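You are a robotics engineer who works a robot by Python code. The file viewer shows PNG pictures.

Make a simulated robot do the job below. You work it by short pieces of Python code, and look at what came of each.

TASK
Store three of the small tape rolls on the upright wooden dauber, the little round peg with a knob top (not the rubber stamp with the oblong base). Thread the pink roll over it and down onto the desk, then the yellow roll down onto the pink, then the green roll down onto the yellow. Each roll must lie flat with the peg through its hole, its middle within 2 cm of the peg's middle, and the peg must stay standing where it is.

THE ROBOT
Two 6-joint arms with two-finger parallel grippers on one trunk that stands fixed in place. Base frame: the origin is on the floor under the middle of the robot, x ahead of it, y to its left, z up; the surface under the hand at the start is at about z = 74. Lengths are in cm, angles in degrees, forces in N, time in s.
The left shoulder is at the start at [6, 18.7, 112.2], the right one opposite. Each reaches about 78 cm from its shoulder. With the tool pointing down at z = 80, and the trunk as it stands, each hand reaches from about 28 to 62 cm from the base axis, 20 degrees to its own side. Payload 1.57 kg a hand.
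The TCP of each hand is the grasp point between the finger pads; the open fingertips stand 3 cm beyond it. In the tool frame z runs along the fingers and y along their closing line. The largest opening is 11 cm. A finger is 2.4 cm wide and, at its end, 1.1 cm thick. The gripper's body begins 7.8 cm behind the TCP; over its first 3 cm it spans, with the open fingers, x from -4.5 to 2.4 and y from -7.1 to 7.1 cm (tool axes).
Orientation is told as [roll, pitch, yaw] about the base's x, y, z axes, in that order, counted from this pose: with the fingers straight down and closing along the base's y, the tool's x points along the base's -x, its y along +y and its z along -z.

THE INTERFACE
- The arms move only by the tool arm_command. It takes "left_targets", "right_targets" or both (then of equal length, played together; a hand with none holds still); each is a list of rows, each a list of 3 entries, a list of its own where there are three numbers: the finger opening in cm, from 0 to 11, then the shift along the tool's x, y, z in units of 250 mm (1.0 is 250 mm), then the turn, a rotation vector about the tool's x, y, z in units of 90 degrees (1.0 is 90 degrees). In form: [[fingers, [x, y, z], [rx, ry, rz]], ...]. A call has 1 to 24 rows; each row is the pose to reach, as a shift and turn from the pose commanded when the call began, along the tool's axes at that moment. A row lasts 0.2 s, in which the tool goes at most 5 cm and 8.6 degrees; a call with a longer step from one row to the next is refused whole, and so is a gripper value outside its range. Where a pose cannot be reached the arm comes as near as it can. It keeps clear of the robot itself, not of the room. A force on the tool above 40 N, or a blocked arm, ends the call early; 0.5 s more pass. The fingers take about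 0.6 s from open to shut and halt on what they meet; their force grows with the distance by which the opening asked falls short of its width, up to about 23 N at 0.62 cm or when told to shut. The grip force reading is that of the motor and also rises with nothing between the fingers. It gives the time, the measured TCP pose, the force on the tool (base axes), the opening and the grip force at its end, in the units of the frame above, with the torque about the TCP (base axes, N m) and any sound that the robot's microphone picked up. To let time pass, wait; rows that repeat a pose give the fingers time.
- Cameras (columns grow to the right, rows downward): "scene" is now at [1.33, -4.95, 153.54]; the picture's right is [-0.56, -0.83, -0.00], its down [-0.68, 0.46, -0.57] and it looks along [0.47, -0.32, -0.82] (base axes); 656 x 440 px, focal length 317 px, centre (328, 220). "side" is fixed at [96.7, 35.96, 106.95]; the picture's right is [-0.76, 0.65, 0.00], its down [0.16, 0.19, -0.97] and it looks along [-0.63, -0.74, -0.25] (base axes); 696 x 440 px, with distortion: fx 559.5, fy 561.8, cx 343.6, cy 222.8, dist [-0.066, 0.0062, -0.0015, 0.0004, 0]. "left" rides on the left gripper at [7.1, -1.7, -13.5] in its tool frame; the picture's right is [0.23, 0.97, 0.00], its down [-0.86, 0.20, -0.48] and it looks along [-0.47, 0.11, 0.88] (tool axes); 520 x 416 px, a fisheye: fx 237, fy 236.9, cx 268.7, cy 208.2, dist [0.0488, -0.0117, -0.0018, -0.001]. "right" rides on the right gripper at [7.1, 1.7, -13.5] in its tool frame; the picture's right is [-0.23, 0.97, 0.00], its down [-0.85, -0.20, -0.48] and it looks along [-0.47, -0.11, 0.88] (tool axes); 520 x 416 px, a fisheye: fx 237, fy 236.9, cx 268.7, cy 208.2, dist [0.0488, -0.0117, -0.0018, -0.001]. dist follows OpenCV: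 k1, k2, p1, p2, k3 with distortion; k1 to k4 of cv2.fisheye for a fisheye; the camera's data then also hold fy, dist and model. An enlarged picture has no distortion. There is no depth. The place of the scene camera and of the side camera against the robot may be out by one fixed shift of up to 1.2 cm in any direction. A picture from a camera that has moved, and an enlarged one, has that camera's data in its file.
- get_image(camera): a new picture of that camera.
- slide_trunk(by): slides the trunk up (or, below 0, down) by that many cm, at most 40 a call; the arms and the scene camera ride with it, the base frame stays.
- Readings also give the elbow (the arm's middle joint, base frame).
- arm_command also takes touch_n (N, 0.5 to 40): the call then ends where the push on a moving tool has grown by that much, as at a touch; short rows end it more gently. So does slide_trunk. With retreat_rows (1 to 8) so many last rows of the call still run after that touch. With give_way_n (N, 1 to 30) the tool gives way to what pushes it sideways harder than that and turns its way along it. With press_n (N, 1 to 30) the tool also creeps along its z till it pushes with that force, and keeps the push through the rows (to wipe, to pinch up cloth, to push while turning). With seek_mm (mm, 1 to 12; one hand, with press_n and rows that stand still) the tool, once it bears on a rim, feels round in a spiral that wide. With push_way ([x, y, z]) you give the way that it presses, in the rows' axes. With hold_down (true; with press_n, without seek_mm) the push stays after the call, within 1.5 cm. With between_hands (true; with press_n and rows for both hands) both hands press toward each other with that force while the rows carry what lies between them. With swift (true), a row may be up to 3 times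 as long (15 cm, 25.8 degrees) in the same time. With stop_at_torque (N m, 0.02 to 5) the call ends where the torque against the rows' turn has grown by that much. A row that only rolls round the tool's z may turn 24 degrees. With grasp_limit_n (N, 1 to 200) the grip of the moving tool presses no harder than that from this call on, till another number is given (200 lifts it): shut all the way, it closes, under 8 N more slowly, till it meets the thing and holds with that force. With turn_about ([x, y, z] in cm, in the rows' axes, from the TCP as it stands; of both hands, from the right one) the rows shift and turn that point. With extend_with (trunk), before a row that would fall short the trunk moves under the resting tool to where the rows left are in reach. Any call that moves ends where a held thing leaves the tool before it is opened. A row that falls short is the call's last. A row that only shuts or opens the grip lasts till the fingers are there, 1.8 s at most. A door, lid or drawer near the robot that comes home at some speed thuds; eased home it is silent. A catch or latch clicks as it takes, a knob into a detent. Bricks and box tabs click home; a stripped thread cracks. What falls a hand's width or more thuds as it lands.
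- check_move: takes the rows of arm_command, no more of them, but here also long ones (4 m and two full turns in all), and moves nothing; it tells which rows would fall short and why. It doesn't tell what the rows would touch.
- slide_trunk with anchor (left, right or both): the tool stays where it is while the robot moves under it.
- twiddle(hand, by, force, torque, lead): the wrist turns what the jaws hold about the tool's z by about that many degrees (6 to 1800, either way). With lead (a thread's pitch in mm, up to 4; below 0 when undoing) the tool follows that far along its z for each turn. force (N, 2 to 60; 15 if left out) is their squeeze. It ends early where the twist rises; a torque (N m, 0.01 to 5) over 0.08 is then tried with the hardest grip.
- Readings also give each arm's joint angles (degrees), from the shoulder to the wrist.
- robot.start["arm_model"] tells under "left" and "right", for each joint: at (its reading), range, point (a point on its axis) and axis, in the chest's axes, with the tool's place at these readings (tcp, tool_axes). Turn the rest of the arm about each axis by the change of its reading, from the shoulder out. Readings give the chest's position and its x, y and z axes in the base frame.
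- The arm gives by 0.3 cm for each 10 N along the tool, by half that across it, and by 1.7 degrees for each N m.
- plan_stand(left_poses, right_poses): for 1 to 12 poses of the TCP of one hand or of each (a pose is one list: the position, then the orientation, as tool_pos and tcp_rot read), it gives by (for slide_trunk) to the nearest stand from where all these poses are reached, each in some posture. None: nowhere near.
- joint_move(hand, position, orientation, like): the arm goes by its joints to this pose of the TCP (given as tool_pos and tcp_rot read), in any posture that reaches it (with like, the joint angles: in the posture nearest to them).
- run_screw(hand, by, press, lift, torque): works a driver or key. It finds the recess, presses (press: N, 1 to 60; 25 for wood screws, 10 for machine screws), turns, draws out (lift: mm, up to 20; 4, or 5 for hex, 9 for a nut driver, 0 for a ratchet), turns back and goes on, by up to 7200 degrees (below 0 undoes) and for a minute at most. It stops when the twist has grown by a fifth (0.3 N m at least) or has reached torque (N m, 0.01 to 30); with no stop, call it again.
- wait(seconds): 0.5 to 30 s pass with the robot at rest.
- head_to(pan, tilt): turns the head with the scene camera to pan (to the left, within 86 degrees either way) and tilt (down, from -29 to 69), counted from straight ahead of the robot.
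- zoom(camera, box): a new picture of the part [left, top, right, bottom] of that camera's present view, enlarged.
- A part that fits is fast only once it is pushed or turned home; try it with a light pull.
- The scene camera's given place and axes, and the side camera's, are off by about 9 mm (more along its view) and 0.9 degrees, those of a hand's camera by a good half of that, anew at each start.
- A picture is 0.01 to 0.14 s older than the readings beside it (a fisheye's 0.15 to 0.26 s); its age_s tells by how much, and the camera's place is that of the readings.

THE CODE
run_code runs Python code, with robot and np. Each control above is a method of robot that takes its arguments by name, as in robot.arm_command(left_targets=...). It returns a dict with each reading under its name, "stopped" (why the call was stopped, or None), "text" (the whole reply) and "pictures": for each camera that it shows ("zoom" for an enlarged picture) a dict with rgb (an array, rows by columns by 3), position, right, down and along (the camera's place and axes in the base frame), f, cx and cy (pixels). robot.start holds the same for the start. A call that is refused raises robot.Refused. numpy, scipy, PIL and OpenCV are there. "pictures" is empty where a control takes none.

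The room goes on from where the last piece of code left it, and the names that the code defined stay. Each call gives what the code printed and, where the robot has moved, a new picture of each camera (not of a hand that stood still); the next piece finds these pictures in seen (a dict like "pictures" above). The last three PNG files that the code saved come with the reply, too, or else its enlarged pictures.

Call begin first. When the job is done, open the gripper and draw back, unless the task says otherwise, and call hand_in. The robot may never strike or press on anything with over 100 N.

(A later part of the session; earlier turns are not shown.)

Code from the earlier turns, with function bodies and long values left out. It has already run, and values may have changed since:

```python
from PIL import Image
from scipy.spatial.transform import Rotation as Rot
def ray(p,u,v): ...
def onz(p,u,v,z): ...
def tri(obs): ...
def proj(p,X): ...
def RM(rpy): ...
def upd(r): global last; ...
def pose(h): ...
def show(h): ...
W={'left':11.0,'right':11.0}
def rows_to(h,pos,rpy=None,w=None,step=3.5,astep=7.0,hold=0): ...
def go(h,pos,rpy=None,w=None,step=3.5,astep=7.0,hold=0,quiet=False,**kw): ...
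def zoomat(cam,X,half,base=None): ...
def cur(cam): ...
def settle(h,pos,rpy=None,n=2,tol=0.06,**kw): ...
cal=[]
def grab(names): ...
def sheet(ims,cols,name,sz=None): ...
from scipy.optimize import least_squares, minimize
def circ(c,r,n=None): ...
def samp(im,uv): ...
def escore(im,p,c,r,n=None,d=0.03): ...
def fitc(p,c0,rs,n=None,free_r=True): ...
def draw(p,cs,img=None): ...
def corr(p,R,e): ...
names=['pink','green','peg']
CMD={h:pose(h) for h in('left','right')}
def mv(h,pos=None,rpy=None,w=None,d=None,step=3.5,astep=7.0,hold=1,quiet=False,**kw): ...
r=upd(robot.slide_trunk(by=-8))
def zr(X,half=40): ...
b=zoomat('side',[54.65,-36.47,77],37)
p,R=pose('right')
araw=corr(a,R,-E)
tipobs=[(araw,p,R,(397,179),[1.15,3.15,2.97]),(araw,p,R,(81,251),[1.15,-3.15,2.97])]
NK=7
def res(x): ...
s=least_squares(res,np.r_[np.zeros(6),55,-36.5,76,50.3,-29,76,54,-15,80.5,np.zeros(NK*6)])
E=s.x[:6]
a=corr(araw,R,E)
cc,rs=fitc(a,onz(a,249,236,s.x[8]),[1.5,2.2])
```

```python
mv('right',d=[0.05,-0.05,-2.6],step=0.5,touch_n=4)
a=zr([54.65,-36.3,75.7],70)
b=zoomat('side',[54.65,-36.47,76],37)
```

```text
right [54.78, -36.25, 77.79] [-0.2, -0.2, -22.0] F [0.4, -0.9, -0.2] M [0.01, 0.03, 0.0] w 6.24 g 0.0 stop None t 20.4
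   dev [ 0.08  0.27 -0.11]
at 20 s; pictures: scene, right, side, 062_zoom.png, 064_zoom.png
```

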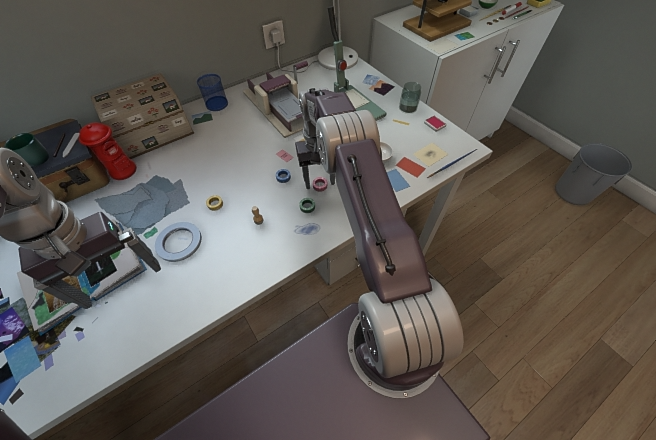

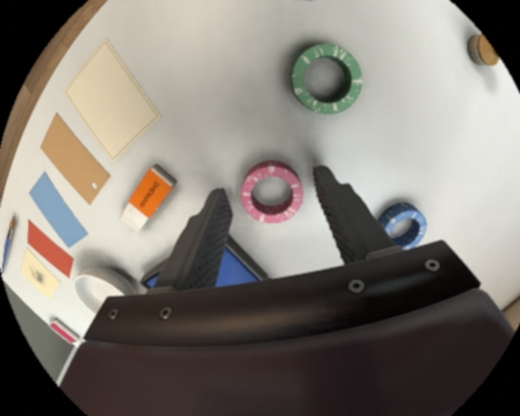

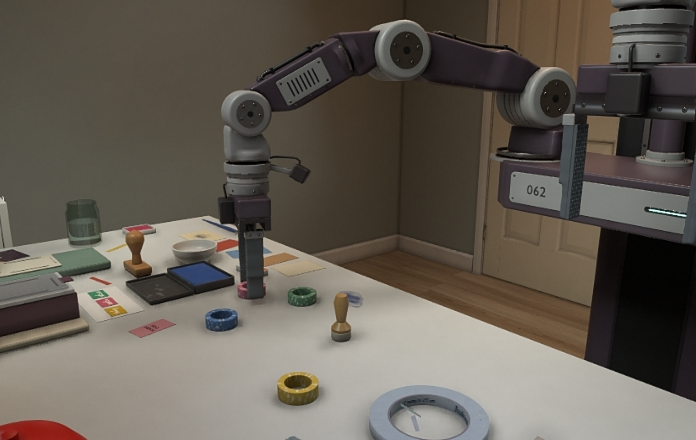

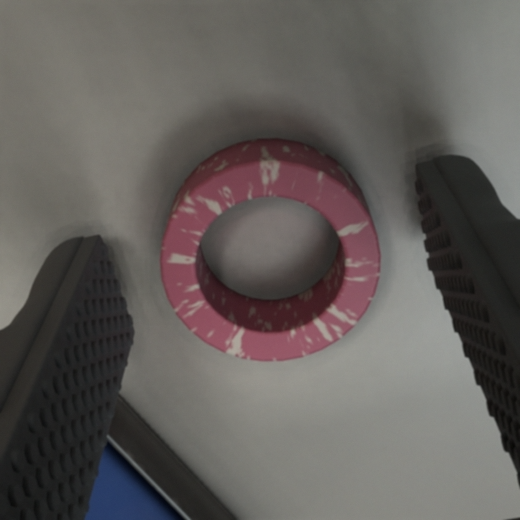

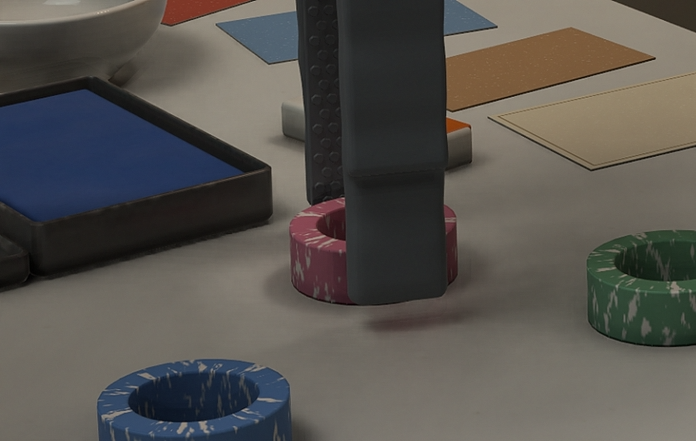

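```python
r=mv('right',d=[0,0,-1.1],step=0.1,touch_n=3)
print(r['text'])
```

```text
right [54.61, -36.37, 77.17] [-0.2, -0.2, -22.0] F [-0.4, -0.2, -0.7] M [0.01, 0.01, 0.03] w 6.24 g 0.0 stop stopped in row 11 (right hand): the force on the tool changed by as much as was asked; the commanded pose now lies on the row's line, as far along as the tool got t 23.1
   dev [-0.09  0.15  0.37]
clock: 23.1
left_tool_pos: [42.09, 14.19, 95.9]
left_tcp_rot: [0.1, 0.1, 0.0]
left_ft_force: [0.4, -1.0, 0.1]
left_moment: [0.02, -0.02, 0.01]
left_gripper_width: 11.02
left_grip_force: 0.1
left_joint angles: [-7.3, 19.6, 0.0, 100.6, -0.1, 59.7, 7.3]
left_elbow: [18.9, 17.41, 130.13]
right_tool_pos: [54.61, -36.37, 77.17]
right_tcp_rot: [-0.2, -0.2, -22.0]
right_ft_force: [-0.4, -0.2, -0.7]
right_moment: [0.01, 0.01, 0.03]
right_gripper_width: 6.24
right_grip_force: 0.0
right_joint angles: [19.9, 69.5, 0.0, 50.3, -0.1, 59.9, 2.1]
right_elbow: [32.34, -28.07, 111.05]
right joints allow a turn about the tool's z of: [170.0, -170.0]
trunk travel left (down, up): [-57.0, 42.0]
chest position: [0.18, -0.1, 104.3]
chest axes: [[1.0, 0.0, -0.0016], [0.0, 1.0, 0.0006], [0.0016, -0.0006, 1.0]]
head pan, tilt: [-33.9, 55.3]
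stopped in row 11 (right hand): the force on the tool changed by as much as was asked; the commanded pose now lies on the row's line, as far along as the tool got
at 23 s; pictures: scene, right, side
```

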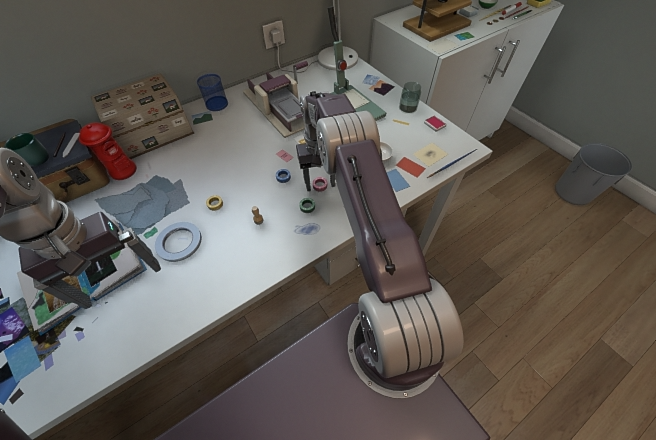

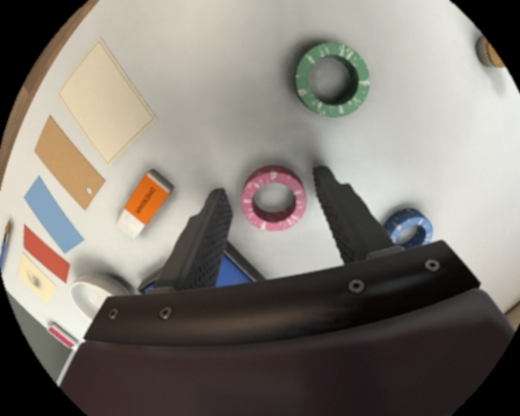

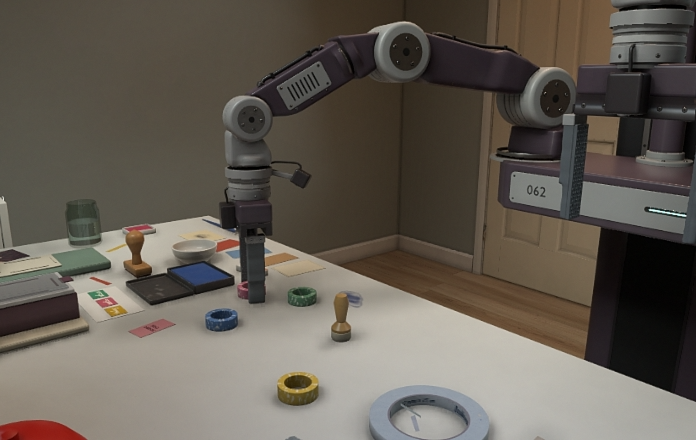

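```python
def meas(X0,ztop,half=60,n=None):
    a=zr(X0,half); p,R=pose('right')
    cc,rs=fitc(a,np.array([X0[0],X0[1],ztop]),[1.5,2.2],n)
    # rescale along the ray by known radii
    k=3.70/rs.sum(); c2=a['position']+(cc-a['position'])*k
    print('centre',cc.round(2),'radii',rs.round(3),'rescaled',c2.round(2),'tool',(R.T@(cc-p)).round(2),(R.T@(c2-p)).round(2))
    return a,cc,rs
mv('right',d=[0,0,0.2])
a,cc,rs=meas([54.7,-36.3,75.7],75.68)
p,R=pose('right')
d=cc-p;d[2]=0
mv('right',d=d)
a,cc,rs=meas([54.7,-36.3,75.7],75.68)
Image.fromarray(draw(a,[(cc,r) for r in rs])).save('a.png')
```

```text
right [54.56, -36.24, 77.14] [-0.2, -0.2, -22.0] F [0.3, -0.6, 0.7] M [-0.03, 0.0, 0.0] w 6.24 g 0.1 stop None t 23.6
   dev [-0.05  0.13 -0.23]
centre [ 54.7  -36.33  75.68] radii [1.512 2.218] rescaled [ 54.65 -36.29  75.8 ] tool [-0.16 -0.02  1.46] [-0.1  -0.01  1.34]
right [54.68, -36.61, 77.26] [-0.2, -0.2, -22.0] F [0.0, 0.1, -0.5] M [0.03, 0.0, 0.01] w 6.24 g 0.1 stop None t 24.2
   dev [-0.07 -0.15 -0.11]
centre [ 54.79 -36.38  75.68] radii [1.508 2.212] rescaled [ 54.75 -36.36  75.76] tool [-0.01  0.26  1.58] [0.03 0.27 1.5 ]
at 24 s; pictures: scene, side, a.png
```

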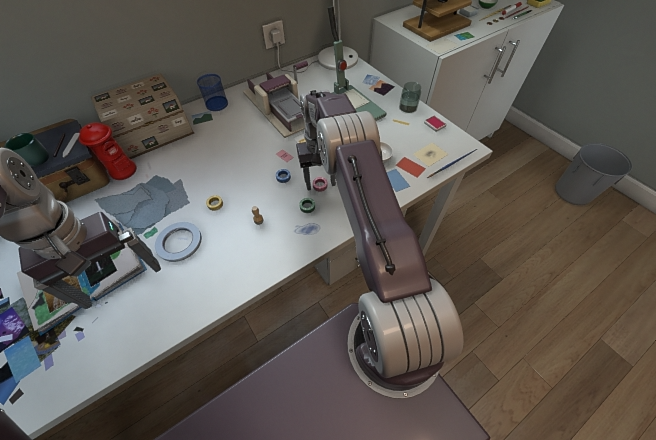

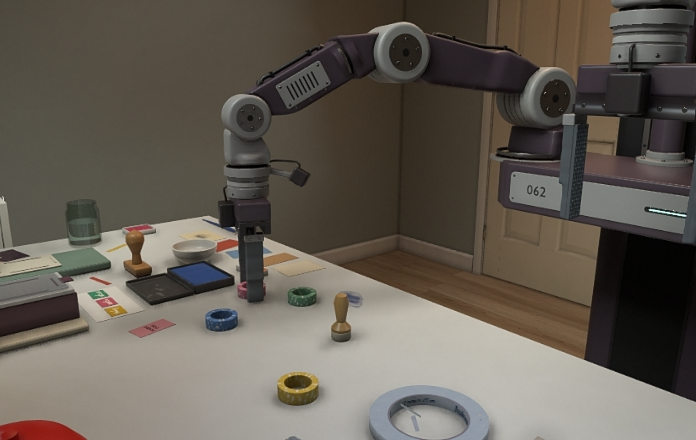

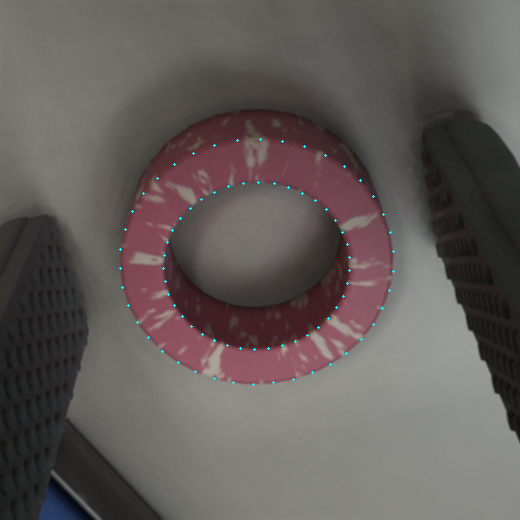

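```python
mv('right',d=[0.05,0.12,0.05],w=5.2)
mv('right',w=0,hold=3,grasp_limit_n=12)
mv('right',d=[0,0,3],step=1.0)
p,R=pose('right')
a,cc,rs=meas(p+R@np.array([0,0,1.6]),p[2]-1.6)
Image.fromarray(draw(a,[(cc,r) for r in rs])).save('a.png')
b=zoomat('side',p-[0,0,2],37);Image.fromarray(b['rgb']).save('b.png')
```

```text
right [54.75, -36.26, 77.34] [-0.2, -0.1, -22.0] F [-0.7, 0.0, -0.1] M [0.0, 0.01, 0.04] w 5.22 g 0.0 stop None t 24.7
   dev [-0.05  0.08 -0.08]
right [54.8, -36.32, 77.41] [-0.2, 0.0, -22.0] F [0.3, 0.1, 0.7] M [-0.02, -0.02, -0.02] w 4.33 g 10.5 stop None t 26.1
   dev [-0.    0.02 -0.01]
right [54.8, -36.45, 80.33] [-0.2, 0.0, -22.0] F [0.0, -0.4, 0.2] M [0.0, -0.01, 0.01] w 4.33 g 10.6 stop None t 27.1
   dev [-0.   -0.11 -0.09]
centre [ 54.67 -36.31  78.73] radii [1.48  2.166] rescaled [ 54.76 -36.36  78.52] tool [0.17 0.09 1.6 ] [0.07 0.07 1.81]
at 27 s; pictures: scene, right, side, a.png, b.png
```

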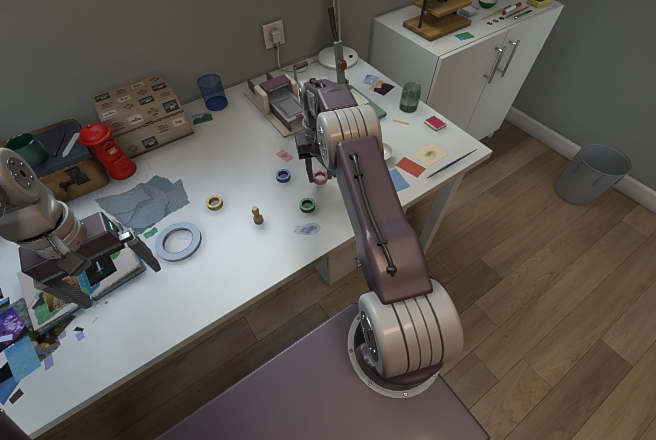

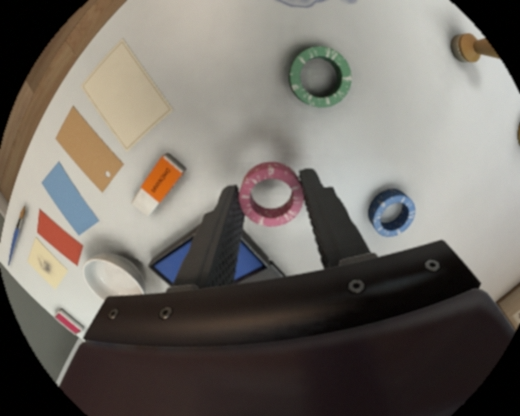

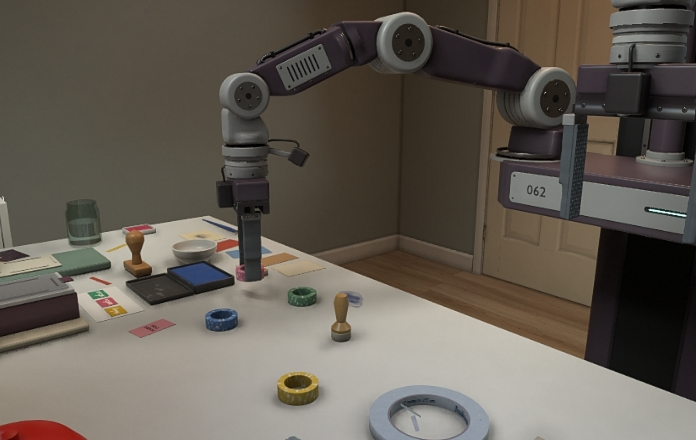

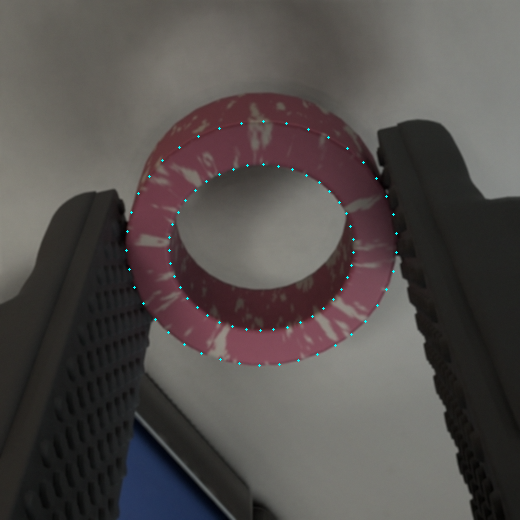

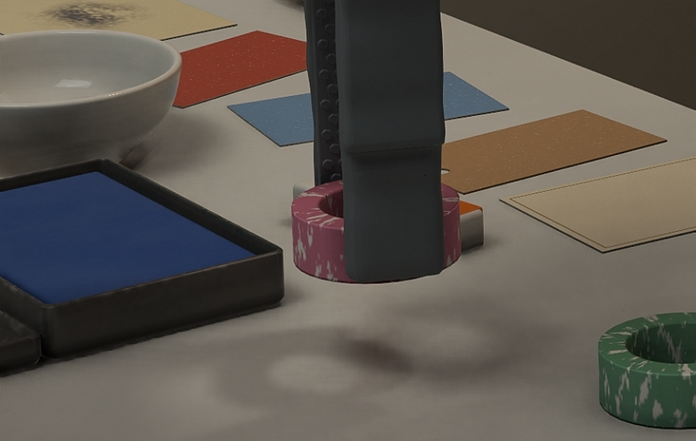

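```python
PEG=np.array([53.7,-15.4,80.3])
mv('right',[54.3,-34,87],step=2.5,quiet=True)
mv('right',[53.75,-15.45,87],[0,0,0],step=2.5,quiet=True)
mv('right',[53.75,-15.45,84.5],step=1)
def look(tz=1.8,pegtop=True):
    global a,b
    p,R=pose('right')
    a,cc,rs=meas(p+R@np.array([0.07,0.07,tz]),p[2]-tz,half=55)
    o=draw(a,[(cc,r) for r in rs])
    b=zoomat('side',[53.2,-15.7,78.5],45)
    return o,cc,rs
o,cc,rs=look()
pc,pr=fitc(a,PEG,[0.70]);print('peg',pc,pr)
Image.fromarray(draw(a,[(pc,pr[0])],o)).save('a.png');Image.fromarray(b['rgb']).save('b.png')
```

```text
right [53.59, -15.39, 84.46] [0.2, 0.0, -0.3] F [-0.3, -0.6, 0.1] M [-0.02, 0.03, 0.05] w 4.33 g 10.2 stop None t 32.5
   dev [-0.16  0.06 -0.04]
centre [ 53.75 -15.57  82.66] radii [1.529 2.229] rescaled [ 53.64 -15.54  82.89] tool [-0.16 -0.18  1.8 ] [-0.05 -0.16  1.57]
peg [ 53.85915702 -15.42960889  80.3       ] [0.70111795]
at 32 s; pictures: scene, right, side, a.png, b.png
```

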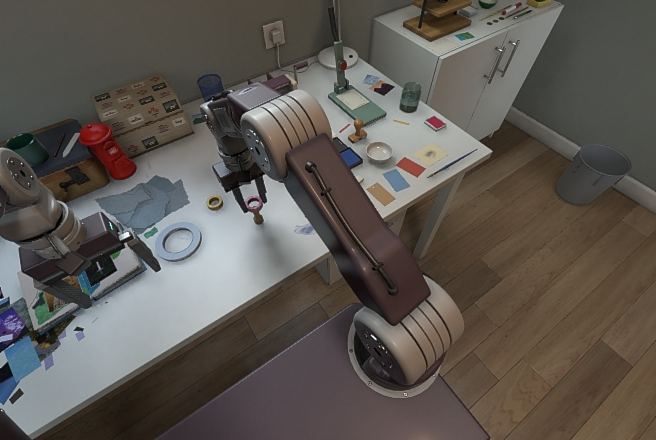

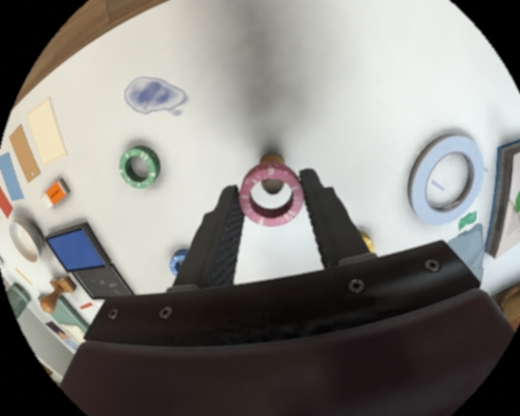

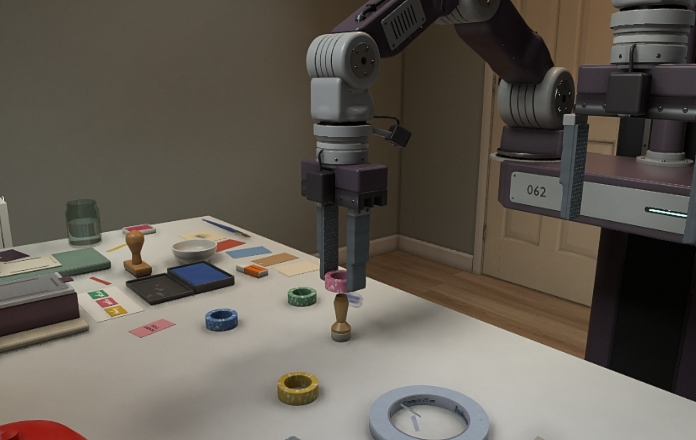

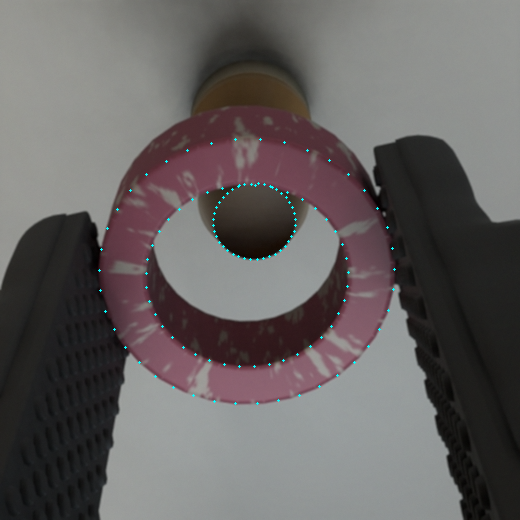

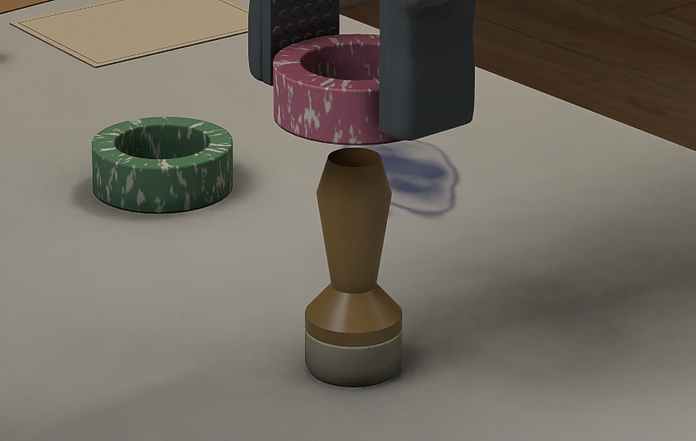

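```python
mv('right',d=[0.22,0.10,0])
mv('right',d=[0,0,-2.8],step=0.4,touch_n=3)
def look(tz=1.8,half=55,ez=None):
    global a,b
    upd(robot.wait(seconds=0.5))
    p,R=pose('right')
    X=p+R@np.array([0.07,0.07,tz]) if ez is None else p+R@ez
    a=zr(X,half)
    cc,rs=fitc(a,X,[1.5,2.2]); k=3.70/rs.sum(); c2=a['position']+(cc-a['position'])*k
    pc,pr=fitc(a,PEG,[0.70])
    print('tcp',p,'roll',c2.round(2),rs.round(3),'tool',(R.T@(c2-p)).round(2),'peg',pc.round(2),pr.round(3),'peg-roll',(pc-c2).round(2))
    b=zoomat('side',[53.2,-15.7,77.5],45)
    Image.fromarray(draw(a,[(cc,r) for r in rs]+[(pc,pr[0])])).save('a.png');Image.fromarray(b['rgb']).save('b.png')
    return c2,pc
c2,pc=look()
```

```text
right [53.95, -15.45, 84.49] [0.2, 0.1, -0.2] F [-0.3, -0.3, 0.5] M [0.01, -0.02, 0.0] w 4.33 g 11.3 stop None t 33.2
   dev [-0.02 -0.1  -0.01]
right [53.91, -15.34, 81.59] [0.2, 0.1, -0.2] F [-0.6, -1.5, -0.4] M [-0.02, 0.01, 0.01] w 4.33 g 10.2 stop None t 35.0
   dev [-0.06  0.01 -0.11]
tcp [ 53.92 -15.34  81.63] roll [ 53.93 -15.45  79.89] [1.512 2.204] tool [-0.02 -0.12  1.74] peg [ 53.81 -15.48  80.3 ] [0.703] peg-roll [-0.12 -0.03  0.41]
at 36 s; pictures: scene, right, side, a.png, b.png
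```

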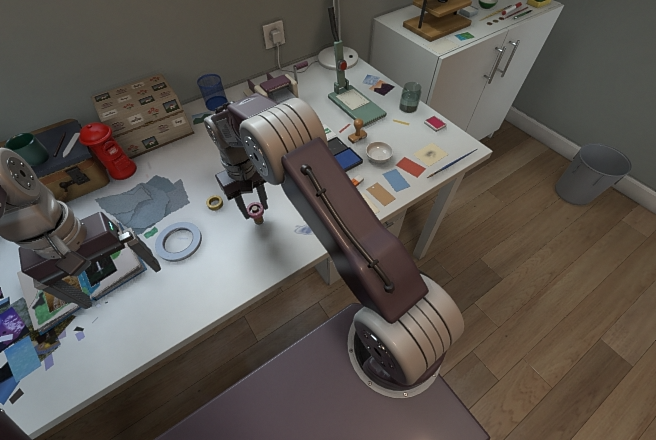

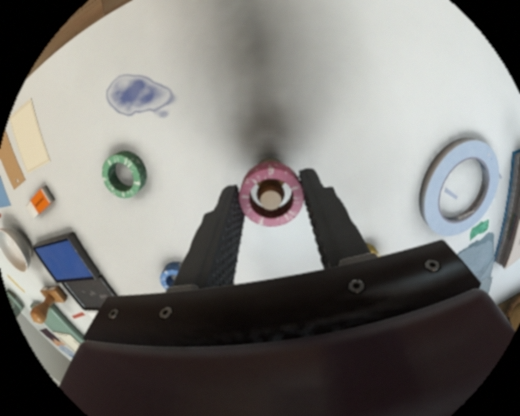

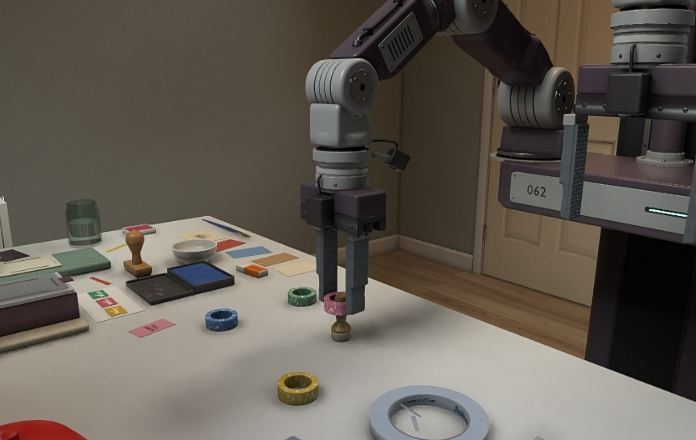

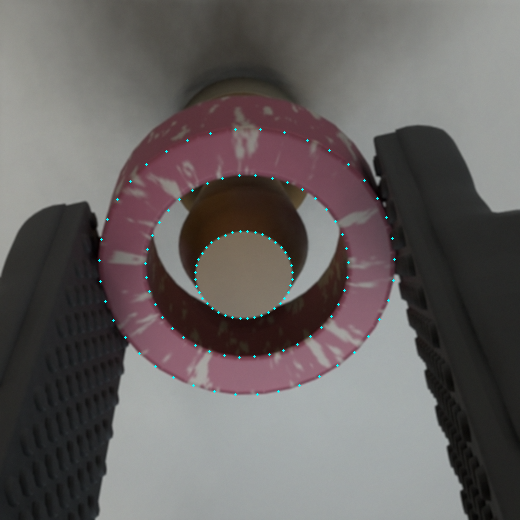

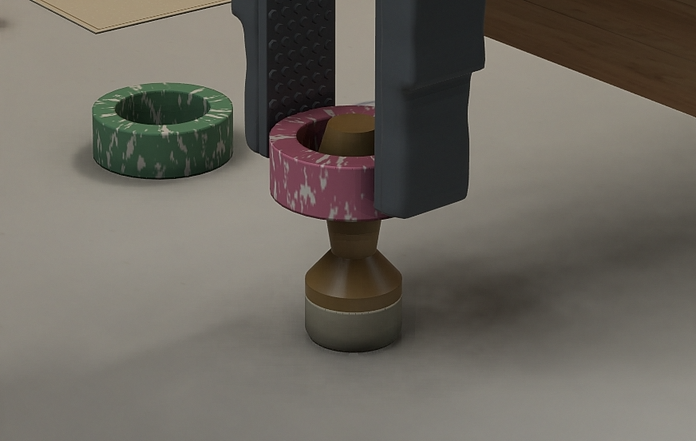

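```python
mv('right',d=[-0.03,-0.02,-2.2],step=0.3,touch_n=3)
c2,pc=look()
```

```text
right [53.97, -15.22, 79.57] [0.2, 0.1, -0.2] F [-0.9, -0.2, 0.1] M [0.03, 0.0, 0.04] w 4.33 g 10.7 stop None t 37.5
   dev [0.03 0.15 0.07]
tcp [ 53.96 -15.23  79.58] roll [ 54.04 -15.47  77.82] [1.529 2.18 ] tool [-0.08 -0.25  1.76] peg [ 53.87 -15.54  80.3 ] [0.707] peg-roll [-0.17 -0.07  2.48]
at 38 s; pictures: scene, right, side, a.png, b.png
```

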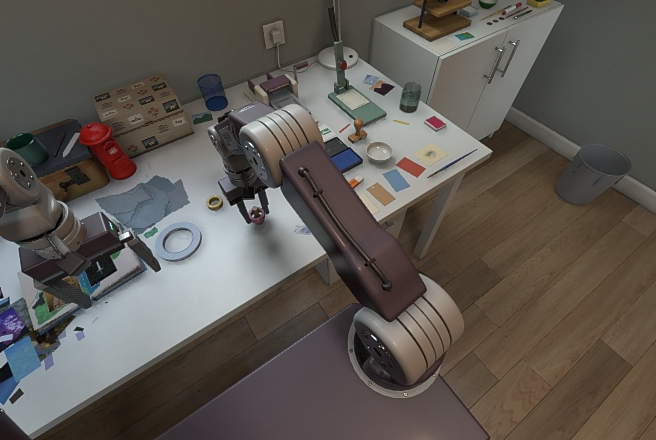

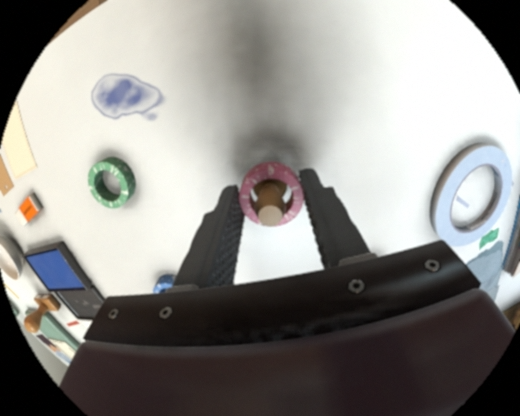

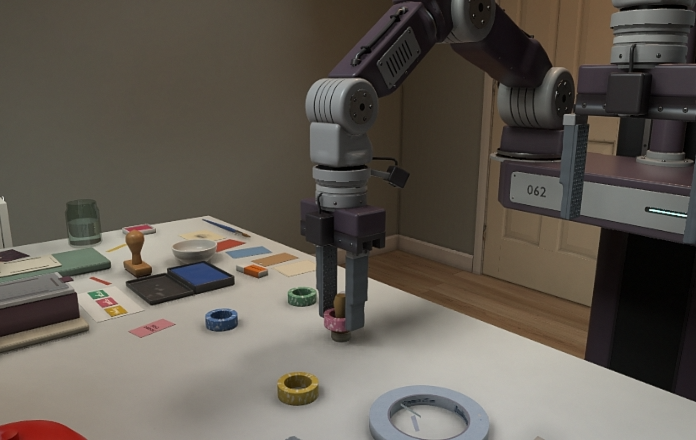

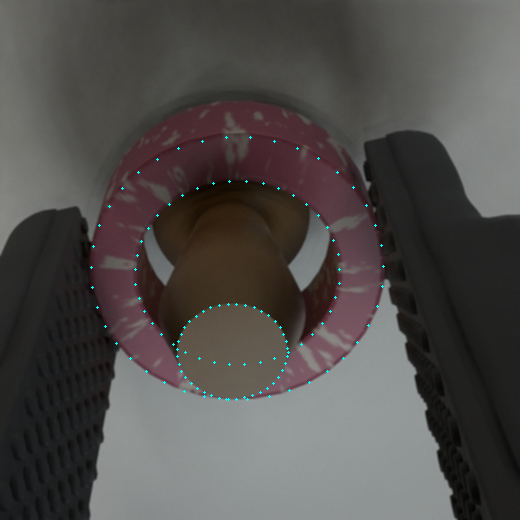

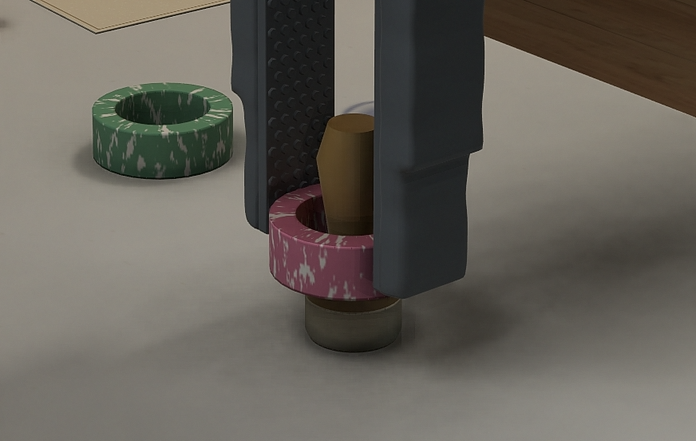

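```python
mv('right',d=[-0.04,-0.05,-2.3],step=0.12,touch_n=2.5)
c2,pc=look()
```

```text
right [53.94, -15.32, 77.43] [0.2, 0.1, -0.3] F [0.0, 1.1, -0.2] M [-0.01, 0.0, -0.02] w 4.33 g 10.5 stop stopped in row 21 (right hand): the force on the tool changed by as much as was asked; the commanded pose now lies on the row's line, as far along as the tool got t 42.7
   dev [0.04 0.1  0.23]
tcp [ 53.95 -15.33  77.43] roll [ 53.85 -15.51  75.75] [1.527 2.203] tool [ 0.09 -0.18  1.68] peg [ 53.72 -15.5   80.3 ] [0.704] peg-roll [-0.13  0.01  4.55]
at 43 s; pictures: scene, right, side, a.png, b.png
```

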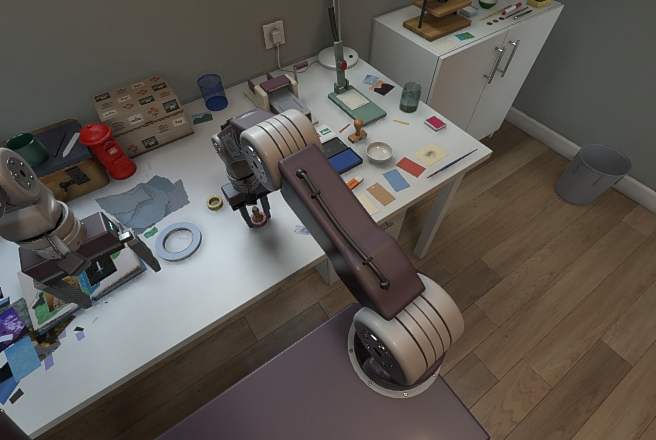

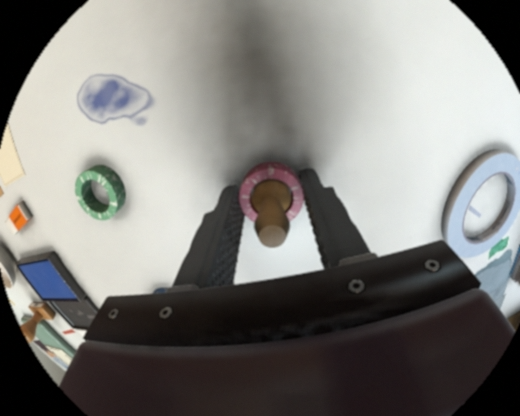

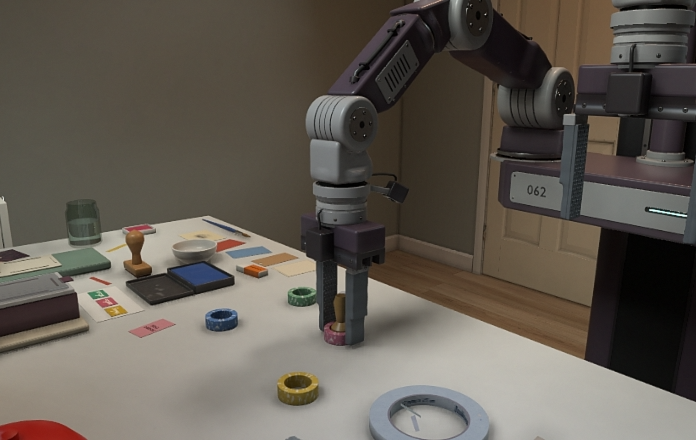

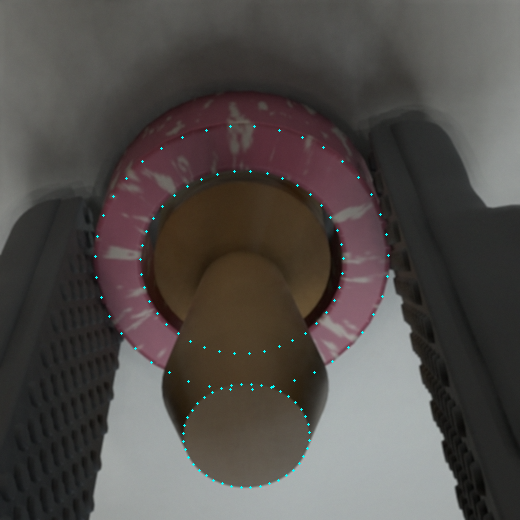

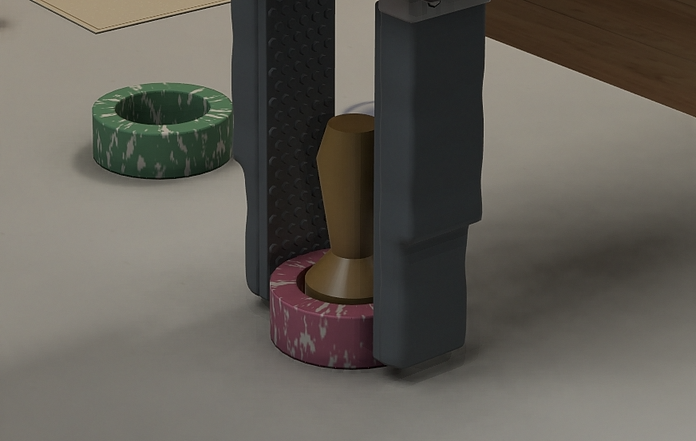

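```python
mv('right',w=5.0,hold=1,quiet=True)
mv('right',w=6.6,hold=1)
mv('right',d=[0,0,10],step=1.5)
b=zoomat('side',[53.2,-15.7,77.5],45);Image.fromarray(b['rgb']).save('b.png')
YR=[0,-25,8]
zt=RM(YR)[:,2]
YEL=np.array([65.4,-8.7,75.7])
def rows_cmd(h,pos,rpy):
    p,R=CMD[h];dd=R.T@(np.array(pos)-p); rv=Rot.from_matrix(R.T@RM(rpy)).as_rotvec(degrees=True)
    return [W[h],(dd/25).tolist(),(rv/90).tolist()]
tg=YEL-[0,0,0.8]-2.2*zt
print(tg,robot.check_move(right_targets=[rows_cmd('right',tg+[0,0,9],YR),rows_cmd('right',tg,YR)])['text'])
```

```text
right [53.84, -15.27, 77.44] [0.2, 0.2, -0.2] F [0.4, -0.2, 0.3] M [0.0, 0.01, 0.0] w 6.62 g 0.1 stop None t 44.6
   dev [-0.1   0.05  0.01]
right [53.66, -15.2, 87.36] [0.2, 0.2, -0.2] F [-0.2, -0.5, -1.0] M [0.02, 0.02, 0.0] w 6.62 g 0.1 stop None t 46.5
   dev [-0.28  0.12 -0.07]
[64.47928819 -8.82939761 76.89387713] every row is in reach
at 47 s; pictures: scene, right, side, b.png
```

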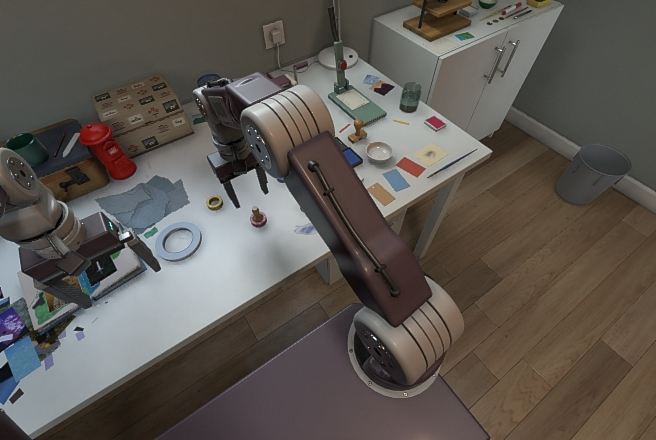

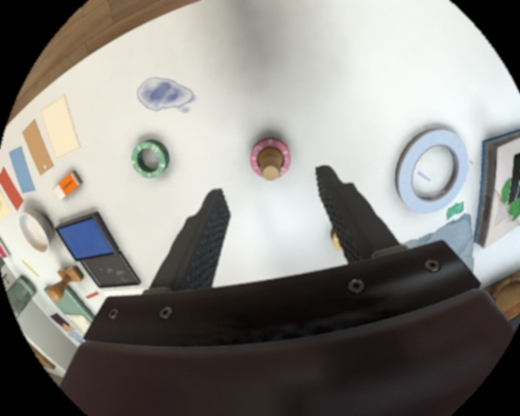

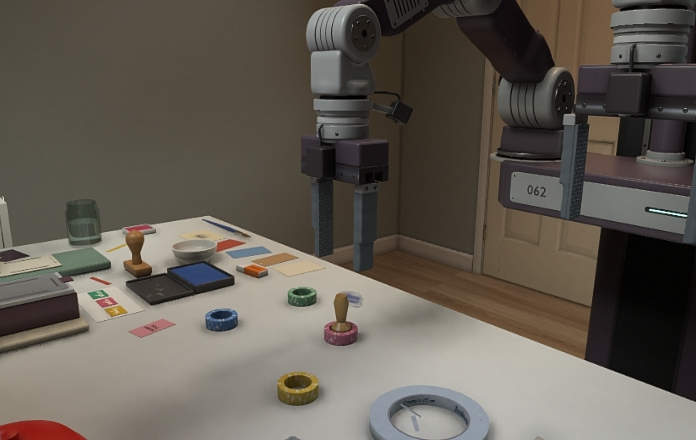

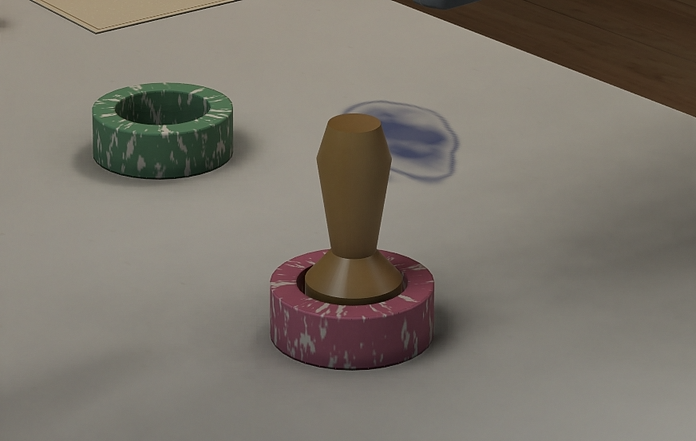

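```python
CMD['right']=(np.array([53.75,-15.25,87.4]),CMD['right'][1])
mv('right',tg+[0,0,11],YR,step=2.5,astep=5,quiet=True)
mv('right',tg+[0,0,5],step=1.5)
a=zr(YEL,60);Image.fromarray(draw(a,[(YEL,1.5),(YEL,2.2)])).save('a.png')
```

```text
right [64.52, -9.04, 81.99] [-0.2, -25.4, 8.1] F [-0.2, 0.0, 0.9] M [-0.02, 0.0, 0.01] w 6.62 g 0.2 stop None t 49.7
   dev [ 0.04 -0.21  0.1 ]
at 50 s; pictures: scene, right, side, a.png
```

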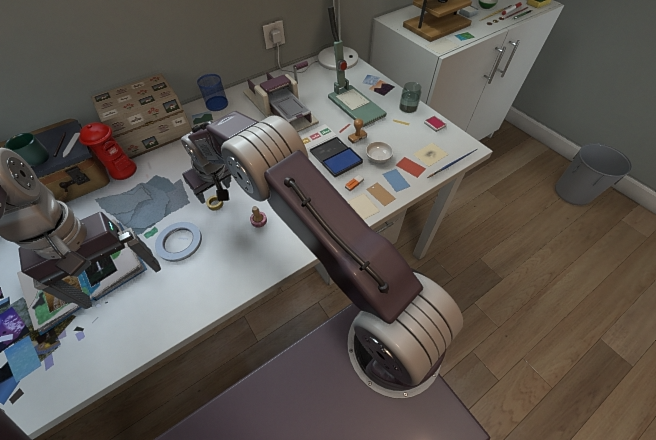

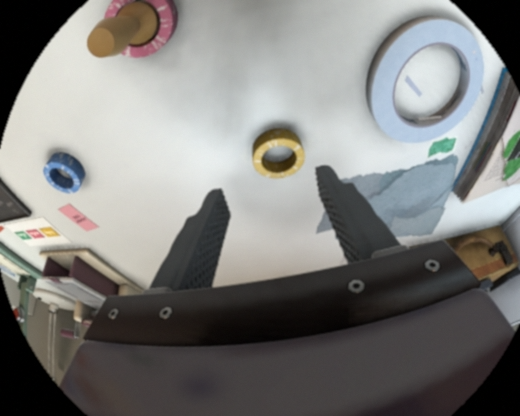

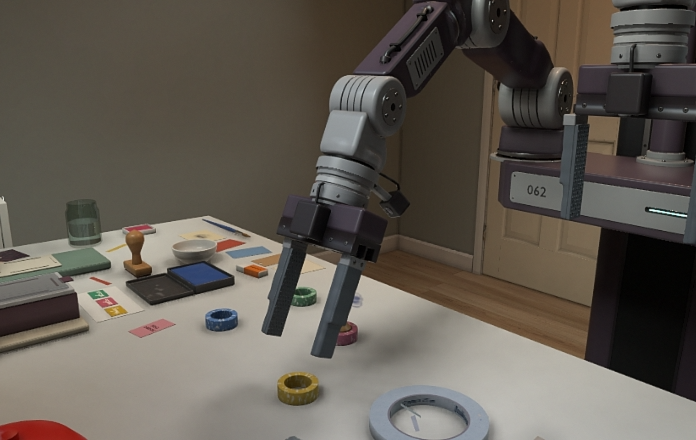

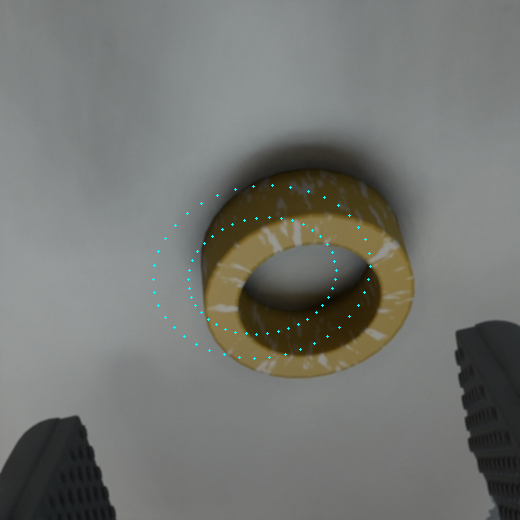

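```python
cc,rs=fitc(a,onz(a,310,298,75.72),[1.5,2.2]);print(cc,rs)
YEL=cc.copy()
RY=RM(YR)
off=RY@np.array([0.15,0,2.5]);print(off)
tg=np.r_[YEL[:2]-off[:2],77.5];print(tg)
mv('right',tg+[0,0,2.5],step=1)
a,cc,rs=meas(YEL,75.72)
Image.fromarray(draw(a,[(cc,r) for r in rs])).save('a.png')
b=zoomat('side',[64.7,-9,76.5],50);Image.fromarray(b['rgb']).save('b.png')
```

```text
[66.17687361 -7.76409081 75.72      ] [1.51183387 2.21353688]
[ 0.91164028  0.12812269 -2.32916221]
[65.26523333 -7.89221349 77.5       ]
right [65.43, -7.95, 79.96] [-0.2, -25.2, 8.1] F [-0.3, -0.5, 0.0] M [-0.04, 0.01, 0.07] w 6.62 g 0.1 stop None t 50.7
   dev [ 0.16 -0.06 -0.04]
centre [66.15 -7.78 75.72] radii [1.506 2.202] rescaled [66.13 -7.78 75.74] tool [1.14 0.08 4.15] [1.15 0.08 4.12]
at 51 s; pictures: scene, right, side, a.png, b.png
```

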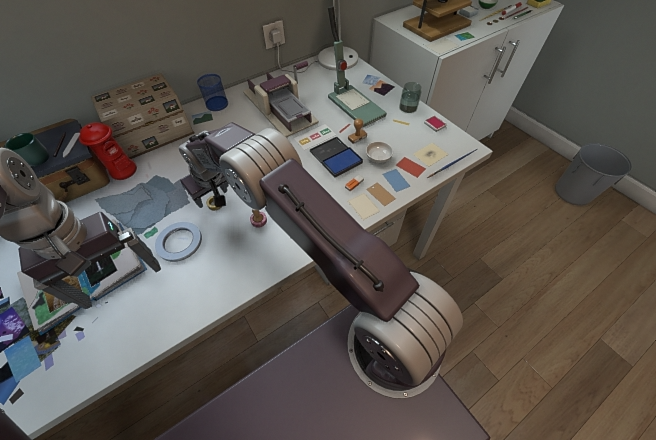

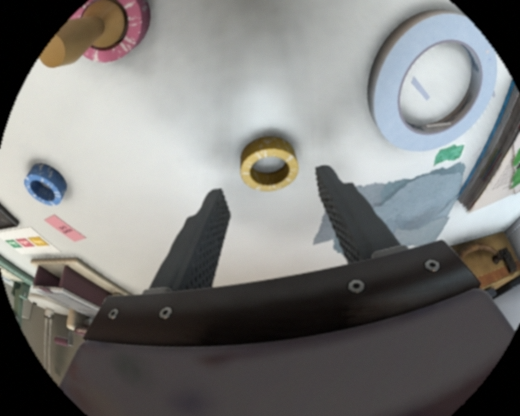

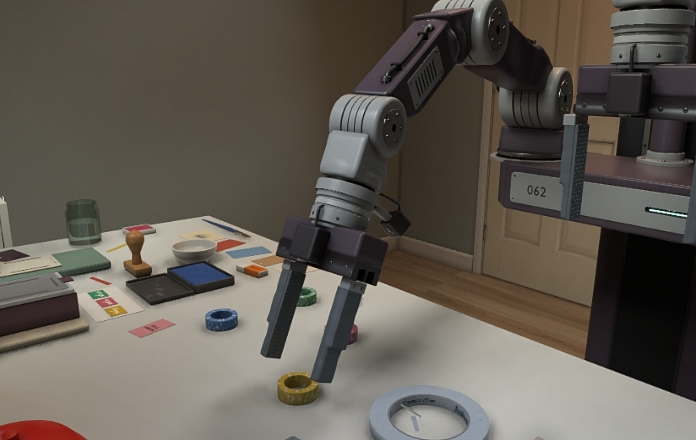

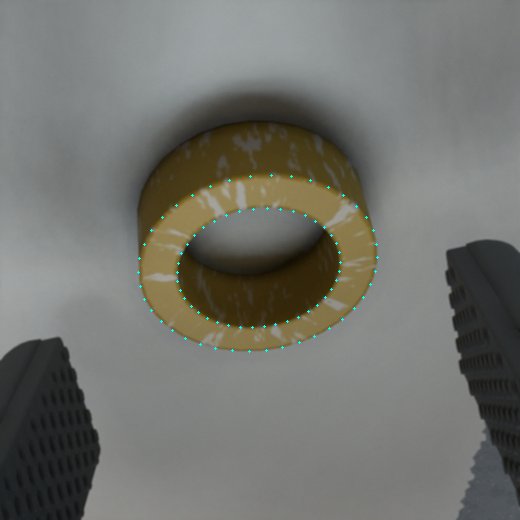

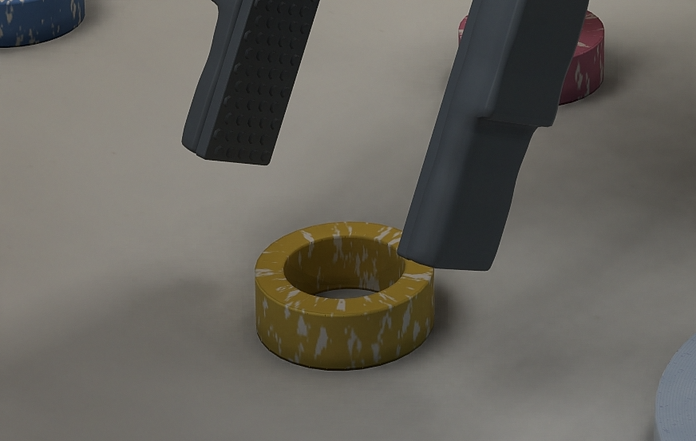

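```python
mv('right',d=[-0.1,0.03,-2.45],step=0.25,touch_n=3)
a,cc,rs=meas(YEL,75.72)
Image.fromarray(draw(a,[(cc,r) for r in rs])).save('a.png')
b=zoomat('side',[64.7,-9,76.5],50);Image.fromarray(b['rgb']).save('b.png')
```

```text
right [65.2, -8.06, 77.64] [-0.2, -25.2, 8.1] F [-0.6, 0.2, -0.8] M [-0.02, -0.02, 0.0] w 6.62 g 0.0 stop None t 53.2
   dev [ 0.03 -0.2   0.09]
centre [65.97 -7.86 75.72] radii [1.494 2.183] rescaled [66.05 -7.85 75.66] tool [0.1  0.1  2.08] [0.06 0.09 2.17]
at 53 s; pictures: scene, right, side, a.png, b.png
```

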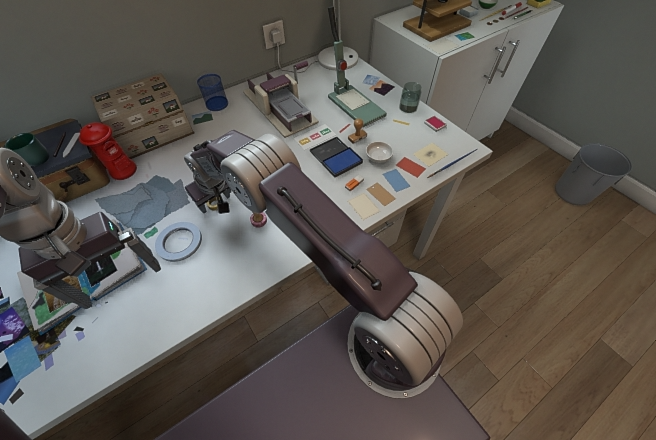

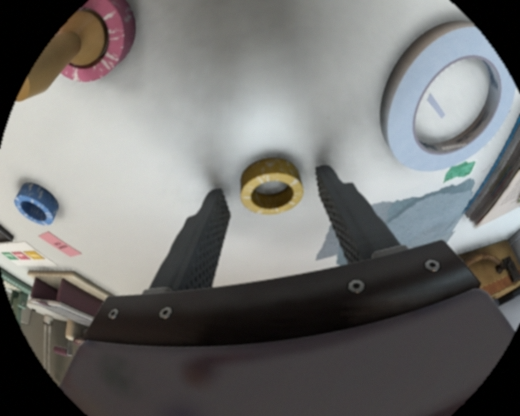

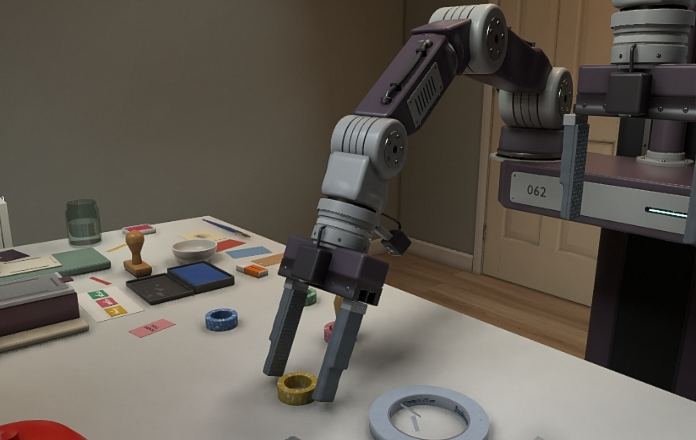

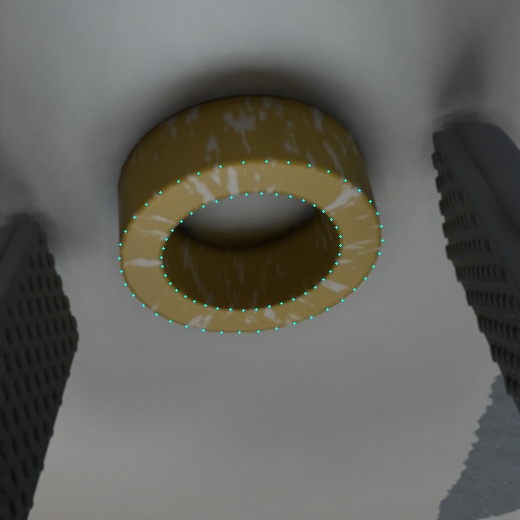

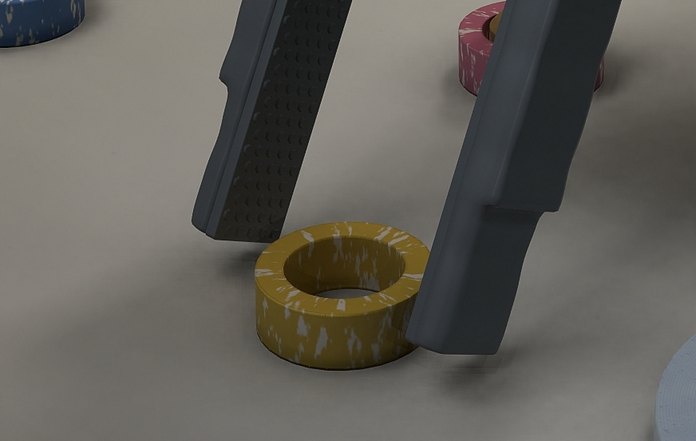

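```python
mv('right',d=[0,0,-0.2],w=5.3,step=0.1)
mv('right',w=0,hold=3,grasp_limit_n=12)
mv('right',d=[0,0,3],step=1.0)
p,R=pose('right')
X=p+R@np.array([0.0,0,2.0])
a,cc,rs=meas(X,X[2])
Image.fromarray(draw(a,[(cc,r) for r in rs])).save('a.png')
b=zoomat('side',[64.7,-9,78],50);Image.fromarray(b['rgb']).save('b.png')
```

```text
right [65.25, -7.96, 77.38] [-0.2, -25.1, 8.1] F [-0.5, 0.9, 0.5] M [-0.03, 0.0, 0.0] w 5.29 g 0.0 stop None t 54.3
   dev [ 0.08 -0.1   0.03]
right [65.21, -7.99, 77.38] [-0.2, -24.8, 8.1] F [-0.2, -0.9, 0.0] M [-0.03, -0.02, -0.04] w 4.13 g 11.3 stop None t 55.9
   dev [ 0.04 -0.13  0.03]
right [65.15, -7.77, 80.38] [-0.2, -24.8, 8.1] F [-0.3, -0.2, -0.1] M [0.0, 0.02, -0.03] w 4.13 g 10.9 stop None t 56.9
   dev [-0.02  0.09  0.03]
centre [66.19 -7.76 78.56] radii [1.533 2.203] rescaled [66.07 -7.76 78.67] tool [-0.18 -0.13  2.08] [-0.11 -0.12  1.94]
at 57 s; pictures: scene, right, side, a.png, b.png
```

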